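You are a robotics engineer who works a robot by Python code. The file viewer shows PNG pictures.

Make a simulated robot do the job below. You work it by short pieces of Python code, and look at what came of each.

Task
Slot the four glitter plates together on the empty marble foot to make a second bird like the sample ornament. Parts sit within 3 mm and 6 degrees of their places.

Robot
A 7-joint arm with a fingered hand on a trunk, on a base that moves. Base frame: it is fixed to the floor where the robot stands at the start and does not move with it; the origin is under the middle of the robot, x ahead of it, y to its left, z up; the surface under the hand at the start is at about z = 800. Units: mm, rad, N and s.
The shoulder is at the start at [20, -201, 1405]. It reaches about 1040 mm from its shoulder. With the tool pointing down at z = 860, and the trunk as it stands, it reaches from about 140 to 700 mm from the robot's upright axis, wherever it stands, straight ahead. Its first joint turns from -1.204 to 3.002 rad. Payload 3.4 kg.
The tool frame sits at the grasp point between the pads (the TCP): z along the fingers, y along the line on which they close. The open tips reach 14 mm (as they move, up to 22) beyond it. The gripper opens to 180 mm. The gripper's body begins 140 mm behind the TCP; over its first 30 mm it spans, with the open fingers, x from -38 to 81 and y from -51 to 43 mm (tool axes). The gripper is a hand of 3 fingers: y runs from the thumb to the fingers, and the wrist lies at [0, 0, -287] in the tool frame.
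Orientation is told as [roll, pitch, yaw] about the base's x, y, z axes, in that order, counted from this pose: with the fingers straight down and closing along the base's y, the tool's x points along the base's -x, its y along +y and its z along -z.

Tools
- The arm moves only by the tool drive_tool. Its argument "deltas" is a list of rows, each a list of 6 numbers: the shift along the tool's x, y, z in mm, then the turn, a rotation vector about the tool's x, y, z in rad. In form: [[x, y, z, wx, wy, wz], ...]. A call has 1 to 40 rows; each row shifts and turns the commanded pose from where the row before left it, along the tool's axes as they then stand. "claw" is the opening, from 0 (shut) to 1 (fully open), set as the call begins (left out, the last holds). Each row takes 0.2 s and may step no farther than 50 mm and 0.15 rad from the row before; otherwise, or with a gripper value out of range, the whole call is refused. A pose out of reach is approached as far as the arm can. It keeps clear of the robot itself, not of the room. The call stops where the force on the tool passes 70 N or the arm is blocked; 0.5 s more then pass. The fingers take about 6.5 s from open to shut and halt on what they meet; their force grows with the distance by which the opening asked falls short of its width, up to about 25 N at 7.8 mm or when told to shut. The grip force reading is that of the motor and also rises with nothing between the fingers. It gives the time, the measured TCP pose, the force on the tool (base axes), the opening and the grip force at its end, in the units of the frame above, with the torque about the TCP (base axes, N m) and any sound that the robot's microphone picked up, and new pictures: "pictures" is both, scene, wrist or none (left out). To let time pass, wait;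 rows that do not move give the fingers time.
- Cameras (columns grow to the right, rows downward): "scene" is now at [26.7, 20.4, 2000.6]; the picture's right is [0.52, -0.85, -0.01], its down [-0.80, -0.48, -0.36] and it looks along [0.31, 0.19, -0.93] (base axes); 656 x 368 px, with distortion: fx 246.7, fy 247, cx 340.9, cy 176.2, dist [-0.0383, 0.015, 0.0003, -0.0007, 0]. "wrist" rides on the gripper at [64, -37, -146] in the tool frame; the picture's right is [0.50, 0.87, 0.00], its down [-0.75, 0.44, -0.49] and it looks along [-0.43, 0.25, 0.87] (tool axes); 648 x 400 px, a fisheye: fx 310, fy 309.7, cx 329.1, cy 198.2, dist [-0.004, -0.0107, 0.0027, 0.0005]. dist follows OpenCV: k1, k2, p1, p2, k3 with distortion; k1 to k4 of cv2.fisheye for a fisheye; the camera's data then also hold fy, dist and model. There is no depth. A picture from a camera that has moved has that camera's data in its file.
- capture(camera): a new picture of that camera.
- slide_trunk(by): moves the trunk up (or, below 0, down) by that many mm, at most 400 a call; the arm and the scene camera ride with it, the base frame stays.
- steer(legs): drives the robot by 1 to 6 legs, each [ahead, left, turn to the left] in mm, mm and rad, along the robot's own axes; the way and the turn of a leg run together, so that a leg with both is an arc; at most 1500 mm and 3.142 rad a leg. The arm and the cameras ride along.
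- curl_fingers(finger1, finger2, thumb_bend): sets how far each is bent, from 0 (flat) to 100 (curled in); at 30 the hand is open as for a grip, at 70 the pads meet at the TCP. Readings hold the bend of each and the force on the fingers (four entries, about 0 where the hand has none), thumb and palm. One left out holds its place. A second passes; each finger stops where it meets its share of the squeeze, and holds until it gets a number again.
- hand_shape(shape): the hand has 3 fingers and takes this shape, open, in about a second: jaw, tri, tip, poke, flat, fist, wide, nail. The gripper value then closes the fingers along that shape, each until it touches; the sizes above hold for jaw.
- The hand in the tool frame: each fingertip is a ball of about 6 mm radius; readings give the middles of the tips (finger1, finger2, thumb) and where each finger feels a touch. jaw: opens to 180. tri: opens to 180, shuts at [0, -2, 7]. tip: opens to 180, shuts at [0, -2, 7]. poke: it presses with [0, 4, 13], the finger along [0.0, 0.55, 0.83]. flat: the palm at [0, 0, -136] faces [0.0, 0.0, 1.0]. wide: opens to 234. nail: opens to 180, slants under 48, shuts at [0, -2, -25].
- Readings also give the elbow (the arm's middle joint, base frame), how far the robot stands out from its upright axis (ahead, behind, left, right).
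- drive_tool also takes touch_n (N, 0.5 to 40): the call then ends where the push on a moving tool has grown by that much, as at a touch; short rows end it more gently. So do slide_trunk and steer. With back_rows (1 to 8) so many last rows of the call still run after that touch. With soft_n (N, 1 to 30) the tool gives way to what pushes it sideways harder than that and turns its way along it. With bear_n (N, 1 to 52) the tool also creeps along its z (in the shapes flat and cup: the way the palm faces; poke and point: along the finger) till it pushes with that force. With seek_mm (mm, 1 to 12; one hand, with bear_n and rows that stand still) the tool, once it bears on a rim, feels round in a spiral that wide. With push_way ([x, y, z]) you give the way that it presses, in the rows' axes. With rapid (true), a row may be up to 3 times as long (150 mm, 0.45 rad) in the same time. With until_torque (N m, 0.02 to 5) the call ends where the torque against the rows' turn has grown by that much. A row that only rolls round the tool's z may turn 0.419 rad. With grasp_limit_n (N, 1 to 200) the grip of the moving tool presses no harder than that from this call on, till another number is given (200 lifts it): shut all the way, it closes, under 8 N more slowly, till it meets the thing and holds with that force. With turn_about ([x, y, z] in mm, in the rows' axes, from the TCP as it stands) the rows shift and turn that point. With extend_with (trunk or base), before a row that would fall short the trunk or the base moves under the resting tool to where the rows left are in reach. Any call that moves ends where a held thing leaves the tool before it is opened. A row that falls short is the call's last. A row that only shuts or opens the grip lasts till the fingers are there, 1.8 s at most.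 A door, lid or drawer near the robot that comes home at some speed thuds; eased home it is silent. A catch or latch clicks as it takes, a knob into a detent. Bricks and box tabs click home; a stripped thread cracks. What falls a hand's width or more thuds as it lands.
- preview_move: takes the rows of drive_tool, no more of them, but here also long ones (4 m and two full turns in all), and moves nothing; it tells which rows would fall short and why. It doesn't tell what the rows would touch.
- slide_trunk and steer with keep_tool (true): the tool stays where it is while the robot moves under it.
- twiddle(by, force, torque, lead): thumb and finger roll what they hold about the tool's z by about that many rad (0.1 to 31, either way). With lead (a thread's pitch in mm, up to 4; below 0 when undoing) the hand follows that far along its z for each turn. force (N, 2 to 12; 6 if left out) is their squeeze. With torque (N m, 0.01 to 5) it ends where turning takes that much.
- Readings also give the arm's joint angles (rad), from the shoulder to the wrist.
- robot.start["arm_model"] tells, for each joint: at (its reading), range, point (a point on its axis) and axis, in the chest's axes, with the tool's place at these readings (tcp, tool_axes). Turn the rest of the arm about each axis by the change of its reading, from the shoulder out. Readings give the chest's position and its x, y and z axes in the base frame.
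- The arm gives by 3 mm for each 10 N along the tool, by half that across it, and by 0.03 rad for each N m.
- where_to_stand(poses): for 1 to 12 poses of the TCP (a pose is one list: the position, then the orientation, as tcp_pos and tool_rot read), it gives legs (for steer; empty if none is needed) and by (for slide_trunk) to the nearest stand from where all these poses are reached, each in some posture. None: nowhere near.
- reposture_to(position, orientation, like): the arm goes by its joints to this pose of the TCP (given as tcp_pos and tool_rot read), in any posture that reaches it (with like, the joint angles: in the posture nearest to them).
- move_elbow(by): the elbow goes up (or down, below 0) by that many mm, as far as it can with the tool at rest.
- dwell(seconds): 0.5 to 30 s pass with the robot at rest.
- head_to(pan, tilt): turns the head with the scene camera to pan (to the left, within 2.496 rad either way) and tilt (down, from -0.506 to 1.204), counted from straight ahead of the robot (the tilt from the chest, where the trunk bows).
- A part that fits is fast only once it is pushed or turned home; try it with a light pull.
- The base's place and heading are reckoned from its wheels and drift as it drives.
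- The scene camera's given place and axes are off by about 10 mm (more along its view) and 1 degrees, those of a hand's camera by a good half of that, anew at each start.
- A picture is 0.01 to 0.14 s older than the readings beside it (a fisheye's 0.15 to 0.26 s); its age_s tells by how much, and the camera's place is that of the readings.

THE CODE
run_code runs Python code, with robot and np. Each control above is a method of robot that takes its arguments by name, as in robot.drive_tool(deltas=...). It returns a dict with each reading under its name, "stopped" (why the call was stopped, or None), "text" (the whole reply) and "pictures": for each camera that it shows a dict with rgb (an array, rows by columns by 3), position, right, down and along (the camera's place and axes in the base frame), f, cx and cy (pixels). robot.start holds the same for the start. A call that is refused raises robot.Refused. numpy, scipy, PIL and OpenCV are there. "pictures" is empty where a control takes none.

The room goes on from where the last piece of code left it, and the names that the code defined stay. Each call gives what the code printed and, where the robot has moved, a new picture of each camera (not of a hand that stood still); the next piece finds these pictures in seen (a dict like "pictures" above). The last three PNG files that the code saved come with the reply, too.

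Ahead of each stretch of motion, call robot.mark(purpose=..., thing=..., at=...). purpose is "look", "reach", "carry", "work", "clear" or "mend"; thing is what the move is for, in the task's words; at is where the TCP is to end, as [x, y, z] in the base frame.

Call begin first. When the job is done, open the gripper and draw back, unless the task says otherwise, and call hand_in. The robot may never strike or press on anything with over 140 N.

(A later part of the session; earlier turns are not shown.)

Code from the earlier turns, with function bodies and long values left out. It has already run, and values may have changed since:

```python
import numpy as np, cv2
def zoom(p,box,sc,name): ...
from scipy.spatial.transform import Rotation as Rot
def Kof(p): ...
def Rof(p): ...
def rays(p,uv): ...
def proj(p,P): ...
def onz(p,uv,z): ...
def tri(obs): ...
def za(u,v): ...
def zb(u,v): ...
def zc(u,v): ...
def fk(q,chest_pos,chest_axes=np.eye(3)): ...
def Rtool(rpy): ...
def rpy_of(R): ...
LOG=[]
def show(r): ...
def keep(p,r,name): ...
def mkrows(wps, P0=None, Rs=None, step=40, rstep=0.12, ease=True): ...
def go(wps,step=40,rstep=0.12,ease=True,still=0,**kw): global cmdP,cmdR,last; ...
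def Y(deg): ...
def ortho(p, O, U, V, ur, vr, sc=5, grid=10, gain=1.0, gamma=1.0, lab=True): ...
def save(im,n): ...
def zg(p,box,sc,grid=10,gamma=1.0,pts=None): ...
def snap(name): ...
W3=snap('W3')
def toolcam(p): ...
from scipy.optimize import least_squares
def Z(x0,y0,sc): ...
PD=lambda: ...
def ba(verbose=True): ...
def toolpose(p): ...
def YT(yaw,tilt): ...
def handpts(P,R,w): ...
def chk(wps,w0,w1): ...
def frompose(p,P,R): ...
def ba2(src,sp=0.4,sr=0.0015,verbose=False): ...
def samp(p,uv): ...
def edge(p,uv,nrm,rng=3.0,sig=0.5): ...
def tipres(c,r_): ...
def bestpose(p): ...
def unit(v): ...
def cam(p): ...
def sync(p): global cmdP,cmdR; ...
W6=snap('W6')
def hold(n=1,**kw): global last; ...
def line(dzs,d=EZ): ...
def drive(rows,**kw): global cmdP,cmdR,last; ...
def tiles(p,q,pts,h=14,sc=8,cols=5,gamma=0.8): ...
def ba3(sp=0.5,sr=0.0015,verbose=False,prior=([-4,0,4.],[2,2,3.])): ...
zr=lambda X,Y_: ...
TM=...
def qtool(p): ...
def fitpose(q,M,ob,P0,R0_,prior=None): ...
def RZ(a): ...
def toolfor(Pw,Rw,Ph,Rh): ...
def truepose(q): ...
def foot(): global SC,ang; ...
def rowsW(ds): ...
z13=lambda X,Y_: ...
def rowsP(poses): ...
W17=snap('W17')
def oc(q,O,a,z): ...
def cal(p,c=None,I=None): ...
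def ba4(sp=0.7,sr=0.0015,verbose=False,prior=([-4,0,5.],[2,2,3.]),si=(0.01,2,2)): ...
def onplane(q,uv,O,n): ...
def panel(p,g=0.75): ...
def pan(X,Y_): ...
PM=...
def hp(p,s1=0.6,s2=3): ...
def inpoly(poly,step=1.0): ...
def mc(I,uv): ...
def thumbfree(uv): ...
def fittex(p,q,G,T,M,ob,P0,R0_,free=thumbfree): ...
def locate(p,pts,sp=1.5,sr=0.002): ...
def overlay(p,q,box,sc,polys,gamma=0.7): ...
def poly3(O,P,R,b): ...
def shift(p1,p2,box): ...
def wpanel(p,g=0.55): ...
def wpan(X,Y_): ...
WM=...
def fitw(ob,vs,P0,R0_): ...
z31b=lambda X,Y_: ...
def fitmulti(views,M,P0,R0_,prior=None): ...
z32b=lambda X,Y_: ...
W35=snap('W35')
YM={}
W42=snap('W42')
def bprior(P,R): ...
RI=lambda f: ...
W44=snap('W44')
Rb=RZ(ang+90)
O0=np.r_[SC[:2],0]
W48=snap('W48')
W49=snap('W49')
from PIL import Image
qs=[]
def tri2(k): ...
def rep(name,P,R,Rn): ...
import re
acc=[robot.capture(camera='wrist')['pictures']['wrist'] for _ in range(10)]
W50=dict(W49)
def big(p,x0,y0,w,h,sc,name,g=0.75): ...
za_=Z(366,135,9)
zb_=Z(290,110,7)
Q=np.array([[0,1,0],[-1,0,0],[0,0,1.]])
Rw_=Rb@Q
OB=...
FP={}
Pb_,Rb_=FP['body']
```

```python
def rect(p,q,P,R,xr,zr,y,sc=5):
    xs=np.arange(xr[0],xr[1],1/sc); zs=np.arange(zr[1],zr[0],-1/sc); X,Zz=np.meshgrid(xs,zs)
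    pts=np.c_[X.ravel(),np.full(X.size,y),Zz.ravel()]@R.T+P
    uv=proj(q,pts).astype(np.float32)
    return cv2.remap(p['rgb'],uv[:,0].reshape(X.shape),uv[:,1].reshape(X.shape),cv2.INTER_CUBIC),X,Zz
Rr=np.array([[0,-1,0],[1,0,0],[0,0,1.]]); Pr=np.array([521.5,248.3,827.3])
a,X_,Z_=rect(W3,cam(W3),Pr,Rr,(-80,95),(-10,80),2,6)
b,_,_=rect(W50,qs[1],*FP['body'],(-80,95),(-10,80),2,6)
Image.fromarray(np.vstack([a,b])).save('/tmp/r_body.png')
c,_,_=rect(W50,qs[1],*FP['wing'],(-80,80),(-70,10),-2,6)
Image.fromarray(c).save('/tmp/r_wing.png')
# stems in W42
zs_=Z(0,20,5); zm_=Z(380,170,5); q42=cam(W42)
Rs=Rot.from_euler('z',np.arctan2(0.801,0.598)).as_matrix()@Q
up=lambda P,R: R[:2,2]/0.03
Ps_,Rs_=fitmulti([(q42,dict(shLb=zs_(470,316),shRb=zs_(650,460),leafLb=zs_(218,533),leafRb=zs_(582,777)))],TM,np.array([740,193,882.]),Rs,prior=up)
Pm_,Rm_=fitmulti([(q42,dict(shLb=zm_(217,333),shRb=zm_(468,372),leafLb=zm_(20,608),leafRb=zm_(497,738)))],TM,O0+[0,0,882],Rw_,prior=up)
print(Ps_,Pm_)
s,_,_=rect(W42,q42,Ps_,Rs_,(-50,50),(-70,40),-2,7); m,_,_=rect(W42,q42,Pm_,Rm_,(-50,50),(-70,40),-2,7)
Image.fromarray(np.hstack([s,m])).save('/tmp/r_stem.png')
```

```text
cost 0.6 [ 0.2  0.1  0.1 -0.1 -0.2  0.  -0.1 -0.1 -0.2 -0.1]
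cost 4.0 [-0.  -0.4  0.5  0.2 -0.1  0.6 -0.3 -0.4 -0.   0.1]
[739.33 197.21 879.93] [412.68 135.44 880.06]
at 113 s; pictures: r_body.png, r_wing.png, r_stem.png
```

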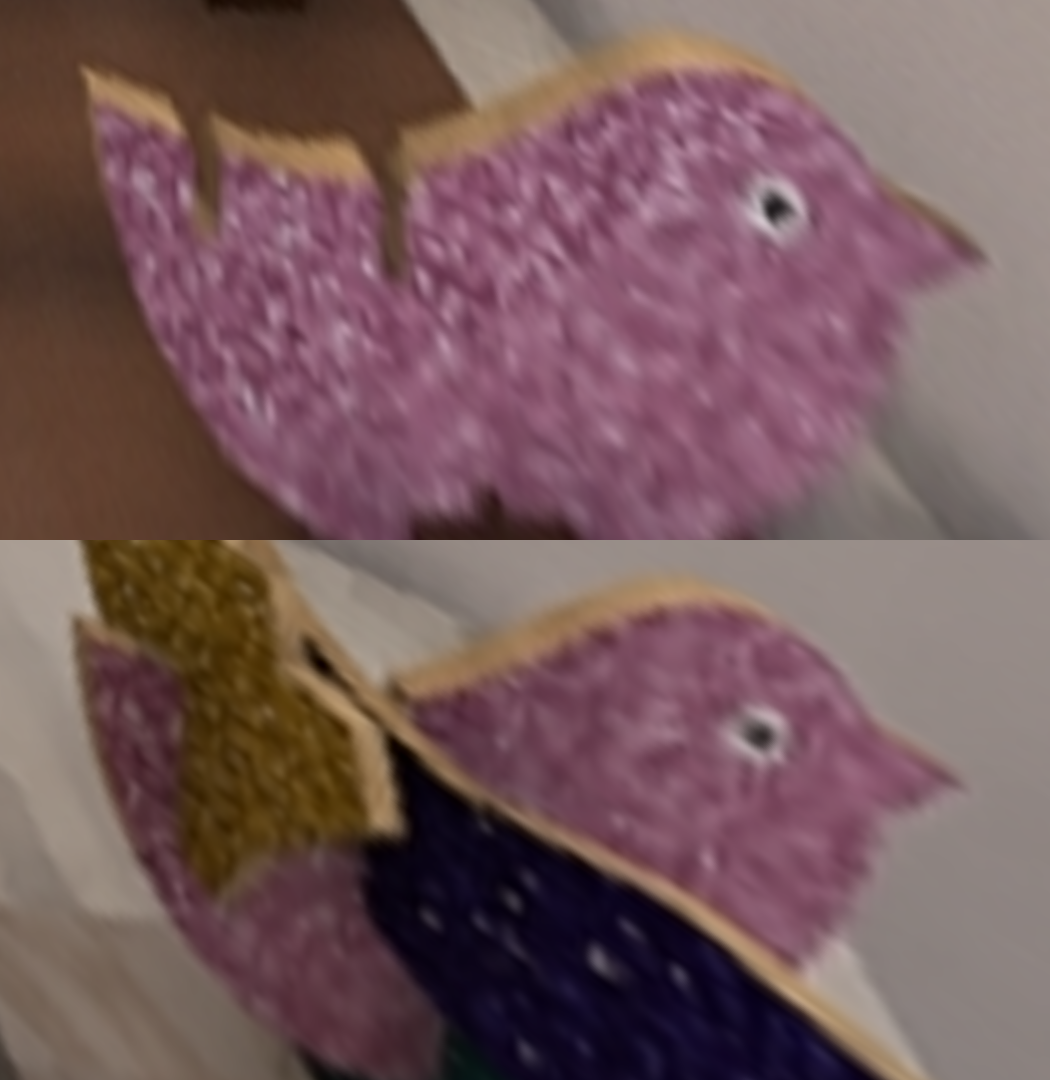

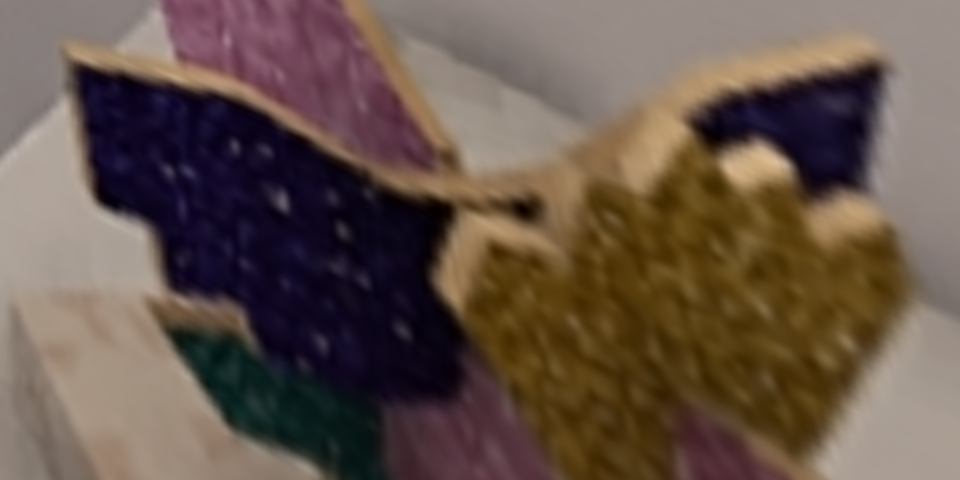

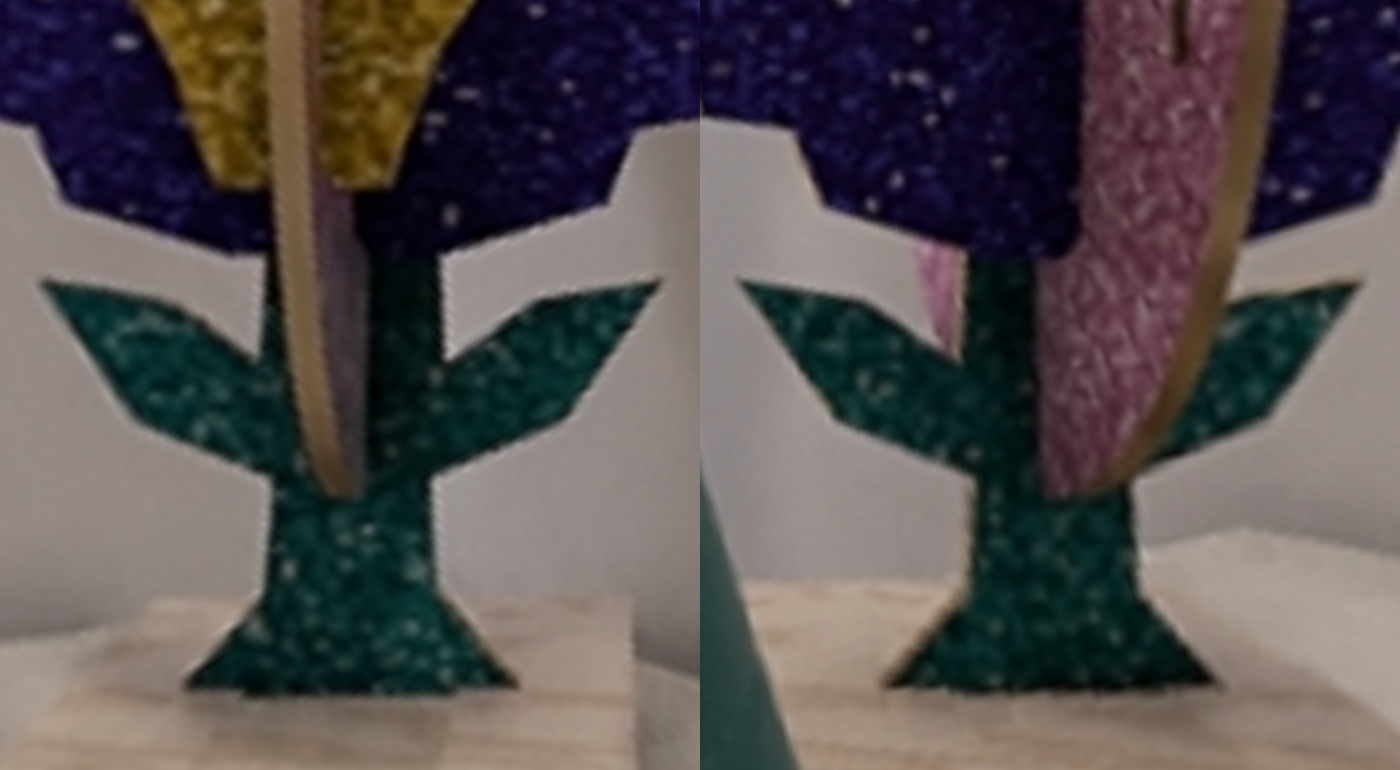

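```python
SP={}
def crop(p,name,half=62,sc=6):
    q=cam(p); u,v=proj(q,np.array([[740,195,905.]]))[0]
    x0=int(np.clip(u-half,0,648-2*half)); y0=int(np.clip(v-half,0,400-2*half)); SP[name]=(x0,y0)
    im=zg(p,(x0,y0,x0+2*half,y0+2*half),sc,grid=0,gamma=0.7); cv2.putText(im,name,(5,20),0,0.7,(255,0,0),2); return im
Image.fromarray(np.hstack([crop(W50,'W50'),crop(W48,'W48')])).save('/tmp/s1.png')
Image.fromarray(np.hstack([crop(W44,'W44'),crop(W17,'W17')])).save('/tmp/s2.png')
Image.fromarray(np.hstack([crop(W3,'W3'),crop(W35,'W35')])).save('/tmp/s3.png')
print(SP)
def ac(poly):
    p=np.array(poly,float);x,y=p.T;x2,y2=np.roll(x,-1),np.roll(y,-1);c=x*y2-x2*y;A=c.sum()/2
    return abs(A),((x+x2)*c).sum()/6/A,((y+y2)*c).sum()/6/A
bp=[(x/6-82,80-y/6) for x,y in [(92,100),(180,135),(225,160),(360,185),(410,180),(500,145),(600,95),(690,68),(770,85),(830,135),(880,195),(985,262),(905,295),(890,380),(860,440),(780,510),(720,540),(600,585),(490,595),(400,582),(315,540),(230,460),(160,350),(115,230)]]
Ab=ac(bp);Aw=ac([(0,-24),(12,-23),(40,-6),(68,0),(64,-23.7),(54,-27.7),(52,-38.5),(40,-40),(36,-50.5),(14,-57),(0,-57)]);At=ac([(0,66.4),(6.8,57.4),(15,60.4),(17.8,49.6),(28.5,52.5),(33,42.5),(14.5,13.5),(10,0),(4.2,0),(2.2,4),(2.2,14),(0,14)])
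print(Ab,Aw,At)
print('com body+wing',(Ab[0]*Ab[1]-2*Aw[0]*16)/(Ab[0]+2*Aw[0]),'all',(Ab[0]*Ab[1]-2*Aw[0]*16-2*At[0]*47)/(Ab[0]+2*Aw[0]+2*At[0]))
```

```text
{'W50': (120, 126), 'W48': (32, 162), 'W44': (0, 207), 'W17': (0, 144), 'W3': (177, 276), 'W35': (35, 85)}
(np.float64(8377.083333333332), np.float64(6.803494155682668), np.float64(25.08938996195898)) (np.float64(2231.1000000000004), np.float64(31.31211808823749), np.float64(-29.55746343358283)) (np.float64(1234.71), np.float64(12.031492685191935), np.float64(34.26690207957064))
com body+wing -1.121695201056134 all -8.522243828184012
at 113 s; pictures: s1.png, s2.png, s3.png
```

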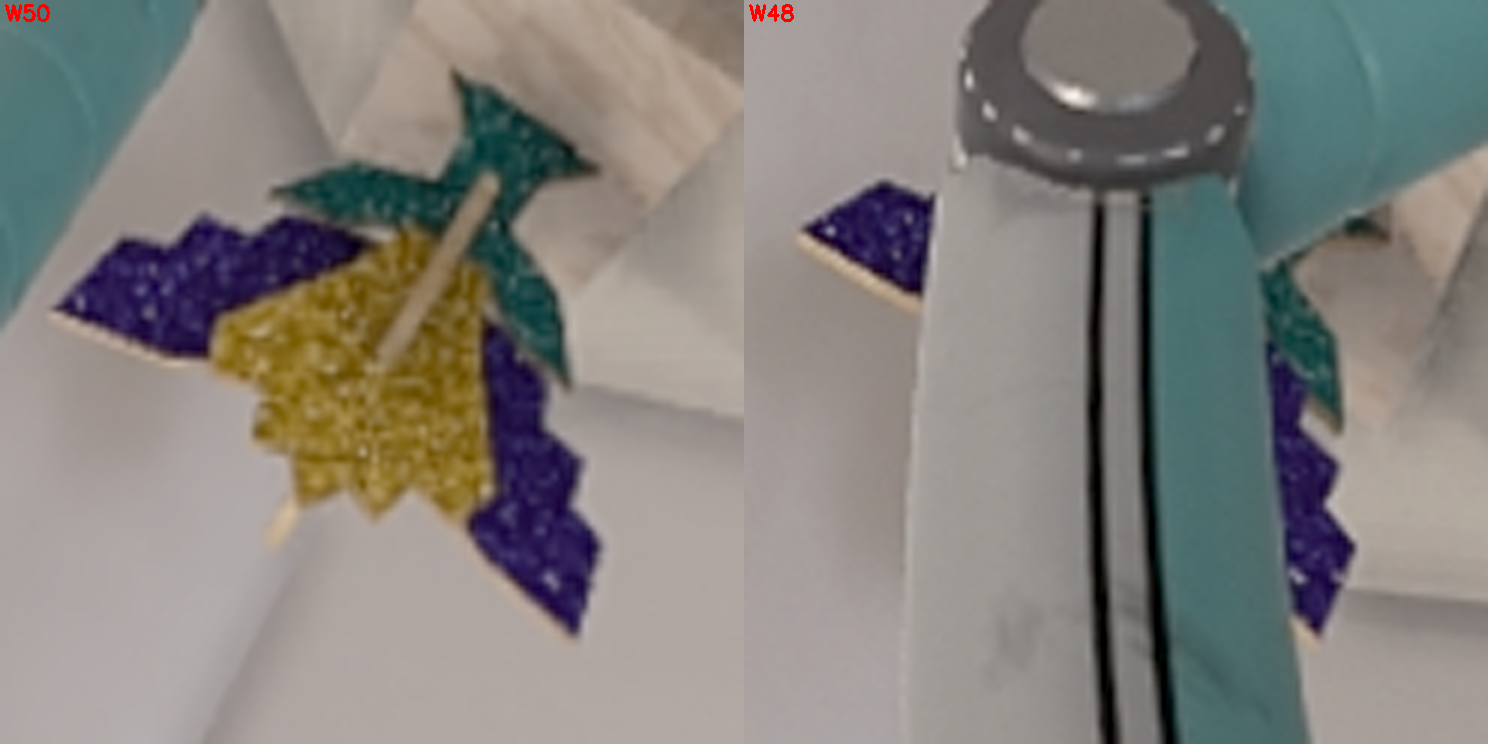

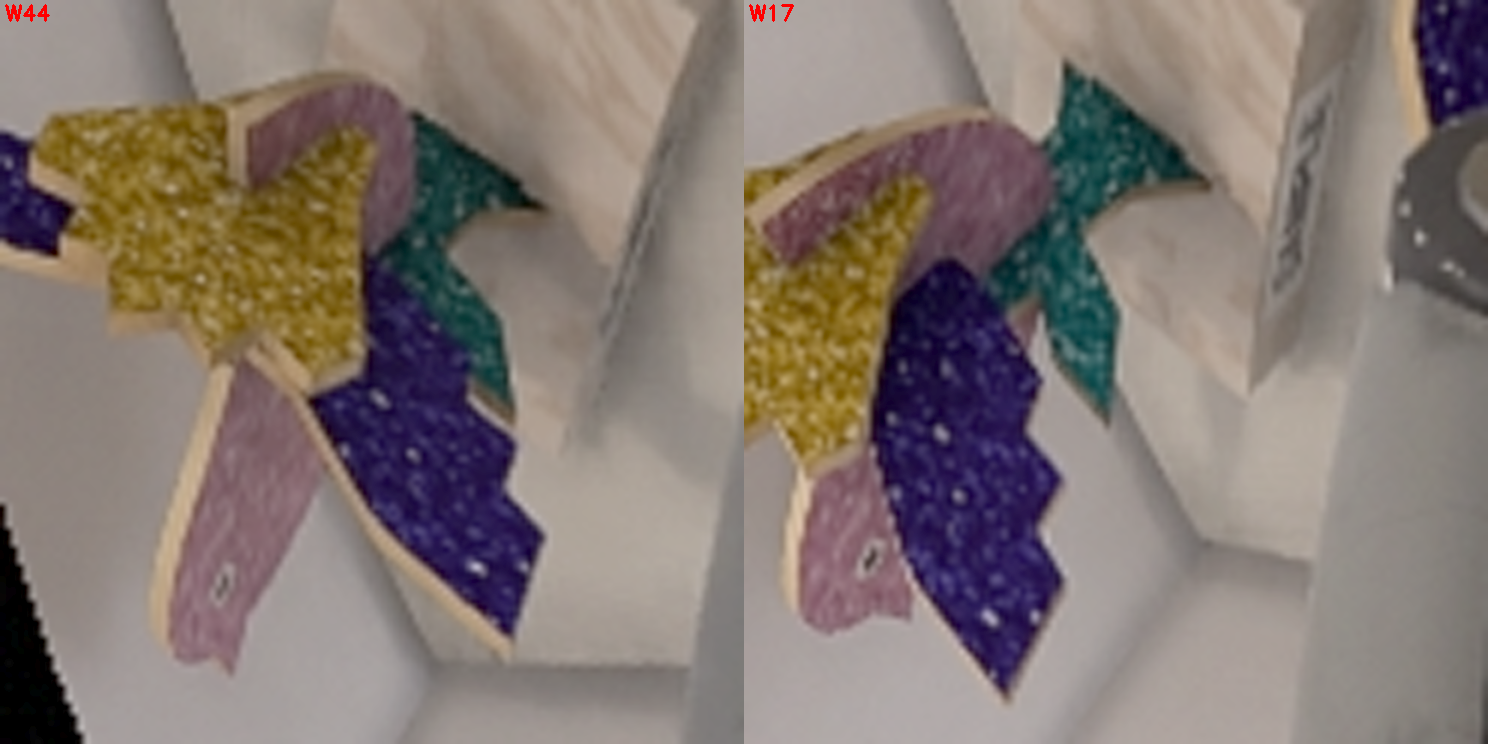

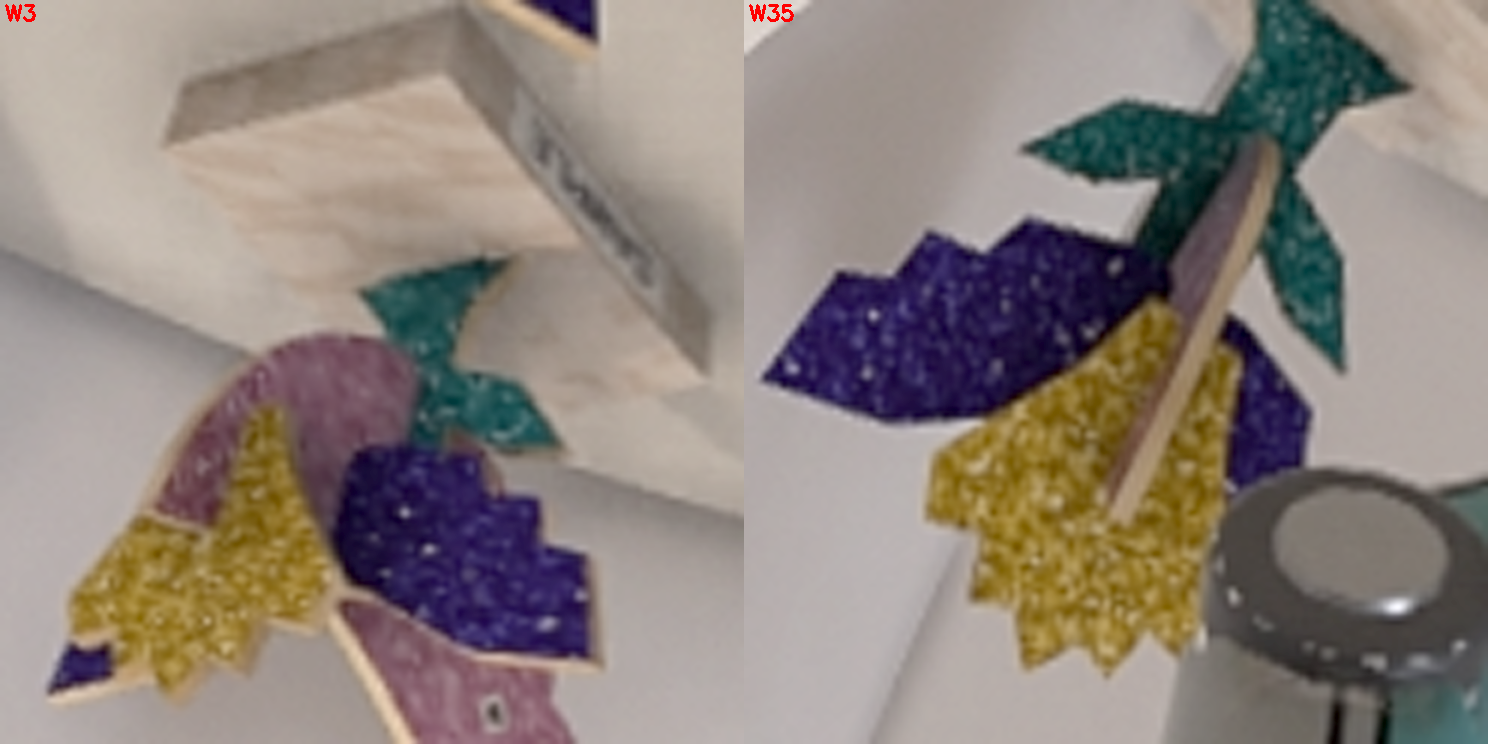

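```python
def zz_(n,off=0):
    f=Z(*SP[n],6); return lambda x,y:f(x-off,y)
a,b,c,d,e=zz_('W50'),zz_('W44'),zz_('W17',744),zz_('W3'),zz_('W35',744)
PM2=dict(PM,tailm=(-65.4,0,63.7))
SV=[(cam(W50),dict(stem=dict(shLb=a(453,70),shRb=a(600,170),leafLb=a(270,192),leafRb=a(570,388)),wing=dict(Lb=a(50,310),Rb=a(579,638),R1=a(603,545)),tail=dict(topRb=a(298,507),t1Rb=a(375,520),boLb=a(405,228),boRb=a(485,270),wLb=a(218,325),t2Lb=a(210,368)),body=dict(tailm=a(383,363)))),
(cam(W44),dict(stem=dict(shRb=b(545,208),leafRb=b(513,420)),wing=dict(Rb=b(513,642),R1=b(545,537)),tail=dict(boRb=b(373,138),wRb=b(363,352),t2Rb=b(312,378),t1Rb=b(212,357),topRb=b(108,312),wLb=b(48,118)),body=dict(tailb=b(228,105),tailf=b(247,118),eyef=b(222,585),beakf=b(234,675)))),
(cam(W17),dict(stem=dict(shLb=c(1065,60),shRb=c(1210,185),leafRb=c(1108,420)),wing=dict(Rb=c(1007,697),R1=c(1063,580)),tail=dict(boRb=c(932,187)),body=dict(eyef=c(870,557),beakf=c(910,622),tailf=c(760,225)))),
(cam(W3),dict(stem=dict(shLb=d(358,291),shRb=d(510,259),leafRb=d(560,445)),wing=dict(Rb=d(590,658),R1=d(588,555),Lb=d(48,695)),tail=dict(boRb=d(278,405),topRb=d(165,690),t2Rb=d(318,625)),body=dict(tailf=d(155,510),eyef=d(494,713)))),
(cam(W35),dict(stem=dict(shRb=e(1412,88),leafLb=e(1020,150),leafRb=e(1345,375)),wing=dict(Lb=e(760,379)),tail=dict(topRb=e(1025,670),t1Rb=e(1110,678),boLb=e(1150,297),wLb=e(932,458),t2Lb=e(925,520)),body=dict(tailb=e(1108,515),tailf=e(1130,523))))]
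MM=dict(stem=TM,body=PM2,wing=WM,tail=YM); names=list(MM)
def fitbird(V,O,yaw0):
    def poses(x):
        R0=Rot.from_euler('z',yaw0+x[2]).as_matrix(); Oo=O+[x[0],x[1],0]; out={}
        for i,n in enumerate(names):
            v=x[3+6*i:9+6*i]; base=dict(stem=[0,0,881],body=[0,0,870],wing=[-16,0,944],tail=[-47,0,898])[n]
            out[n]=(Oo+R0@(base+v[:3]),R0@Rot.from_rotvec(v[3:]).as_matrix()@(np.eye(3) if n=='body' else Q))
        return out,Oo,R0
    def res(x):
        ps,Oo,R0=poses(x); E=[]
        for j,(q,ob) in enumerate(V):
            w=x[27+6*j:33+6*j]; q2=dict(q); q2['position']=q['position']+w[:3]; q2['right'],q2['down'],q2['along']=(Rot.from_rotvec(w[3:]).as_matrix()@Rof(q)).T
            for n,o in ob.items():
                P,R=ps[n]; E.append(((proj(q2,np.array([MM[n][k] for k in o],float)@R.T+P)-np.array(list(o.values())))/0.45).ravel())
            E+= [w[:3]/1.5,w[3:]/0.003]
        P,R=ps['stem']; E.append((P+R@[0,0,-58]-Oo)[:2]/0.1)
        for i in range(4):
            v=x[3+6*i:9+6*i]; E.append([v[1]/1.0,v[3]/0.015,v[5]/0.03])
        return np.concatenate(E)
    o=least_squares(res,np.zeros(27+6*len(V)),loss='soft_l1',f_scale=2,x_scale='jac'); ps,Oo,R0=poses(o.x)
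    print('cost',round(o.cost,1),'n',len(o.fun),'O',np.round(Oo,1))
    return {n:(R0.T@(P-Oo-[0,0,ps['stem'][0][2]]),R0.T@R) for n,(P,R) in ps.items()}
SB=fitbird(SV,np.array([740,195,0.]),np.arctan2(.801,.598))
NV=[(qs[j],{n:{k:v for k,v in OB[n][1][j].items() if not(n=='stem' and j==0 and k=='leafRb')} for n in names}) for j in (0,1)]
NB=fitbird(NV,O0.copy(),np.arctan2(Rb[1,0],Rb[0,0]))
CM=dict(stem=[0,0,-30],body=[7,0,25],wing=[0,0,-30],tail=[0,0,34]); par=dict(body='stem',wing='body',tail='body')
for n in names:
    f=lambda B:(np.round(B[n][0]+B[n][1]@CM[n],1),np.round(np.degrees(Rot.from_matrix(B[n][1]@(np.eye(3) if n=='body' else Q.T)).as_rotvec()),1))
    print(n,'sample',*f(SB),' new',*f(NB))
for n,p in par.items():
    g=lambda B:(B[p][1].T@(B[n][0]+B[n][1]@CM[n]-B[p][0]),B[p][1].T@B[n][1])
    print(n,'on',p,'off by',np.round(g(NB)[0]-g(SB)[0],1),round(np.degrees(Rot.from_matrix(g(NB)[1]@g(SB)[1].T).magnitude()),1))
```

```text
cost 67.3 n 162 O [741.  194.7   0. ]
cost 38.6 n 110 O [416.1 131.    0. ]
stem sample [ -0.2   0.  -30. ] [-0.1 -0.4 -0. ]  new [ -1.    0.1 -30. ] [-0.3 -2.   0.9]
body sample [ 5.3  0.6 13.7] [-0.3 -2.1  0.2]  new [ 4.9 -0.1 11.6] [ 0.1 -5.8  0.2]
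wing sample [-16.9   0.6  32.2] [-0.2 -2.  -0.1]  new [-20.2   0.   28.9] [-0.1 -3.1 -2.4]
tail sample [-48.3   0.1  47.8] [-0.9  0.5 -0.5]  new [-52.6  -0.   43.4] [-0.9 -4.9 -0.2]
body on stem off by [ 1.   1.4 -2.4] 2.3
wing on body off by [-1.6  0.2  0.5] 3.4
tail on body off by [-1.6  0.8  1.4] 1.8
at 113 s; pictures: none, as the robot has not moved
```

```python
outs=[]
for nm,p,(q,ob),uv in [('sample W44',W44,SV[1],b(247,190)),('sample W3',W3,SV[3],d(213,530))]:
    P0_=np.array([741,194.7,0])+Rs@Q.T@[-48,0,894]
    P,R=fitmulti([(q,ob['tail'])],YM,P0_,Rs,prior=lambda P,R:np.r_[(P-P0_)/3,Rot.from_matrix(Rs.T@R).as_rotvec()/0.02])
    print(nm,np.round(R.T@(onplane(q,np.array([uv]),P-2*R[:,1],R[:,1])[0]-P),1))
    outs.append(rect(p,q,P,R,(-36,36),(-6,72),-2,7)[0])
P,R=FP['tail']; print('new',np.round(R.T@(onplane(qs[1],np.array([za_(335,606)]),P-2*R[:,1],R[:,1])[0]-P),1))
outs.append(rect(W50,qs[1],P,R,(-36,36),(-6,72),-2,7)[0])
Image.fromarray((255*(np.hstack(outs)/255.)**0.7).astype(np.uint8)).save('/tmp/r_tail.png')
```

```text
cost 11.6 [ 0.2  0.3  0.1  0.2 -0.5 -0.6 -0.2 -0.5  0.7  1.1 -0.3 -0.2 -0.4 -0.2 -0.2 -0.2 -0.4 -0.1]
sample W44 [-0.6 -2.  27.9]
cost 13.4 [ 0.4 -0.3  0.4  0.6 -1.3 -0.2  0.1 -0.1 -0.2  0.2 -0.4 -1.4]
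sample W3 [-1.3 -2.  29.7]
new [-1.  -2.  28.7]
at 113 s; pictures: r_tail.png
```

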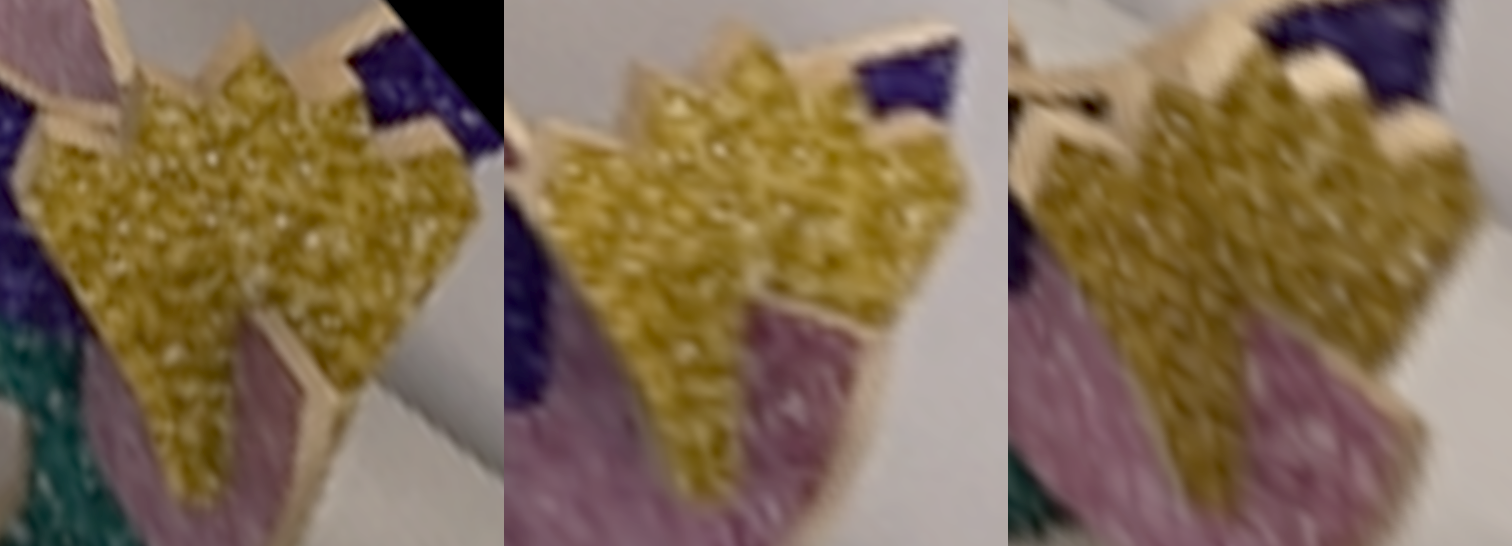

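Request:
hand_in()

```text
Handed in.
```

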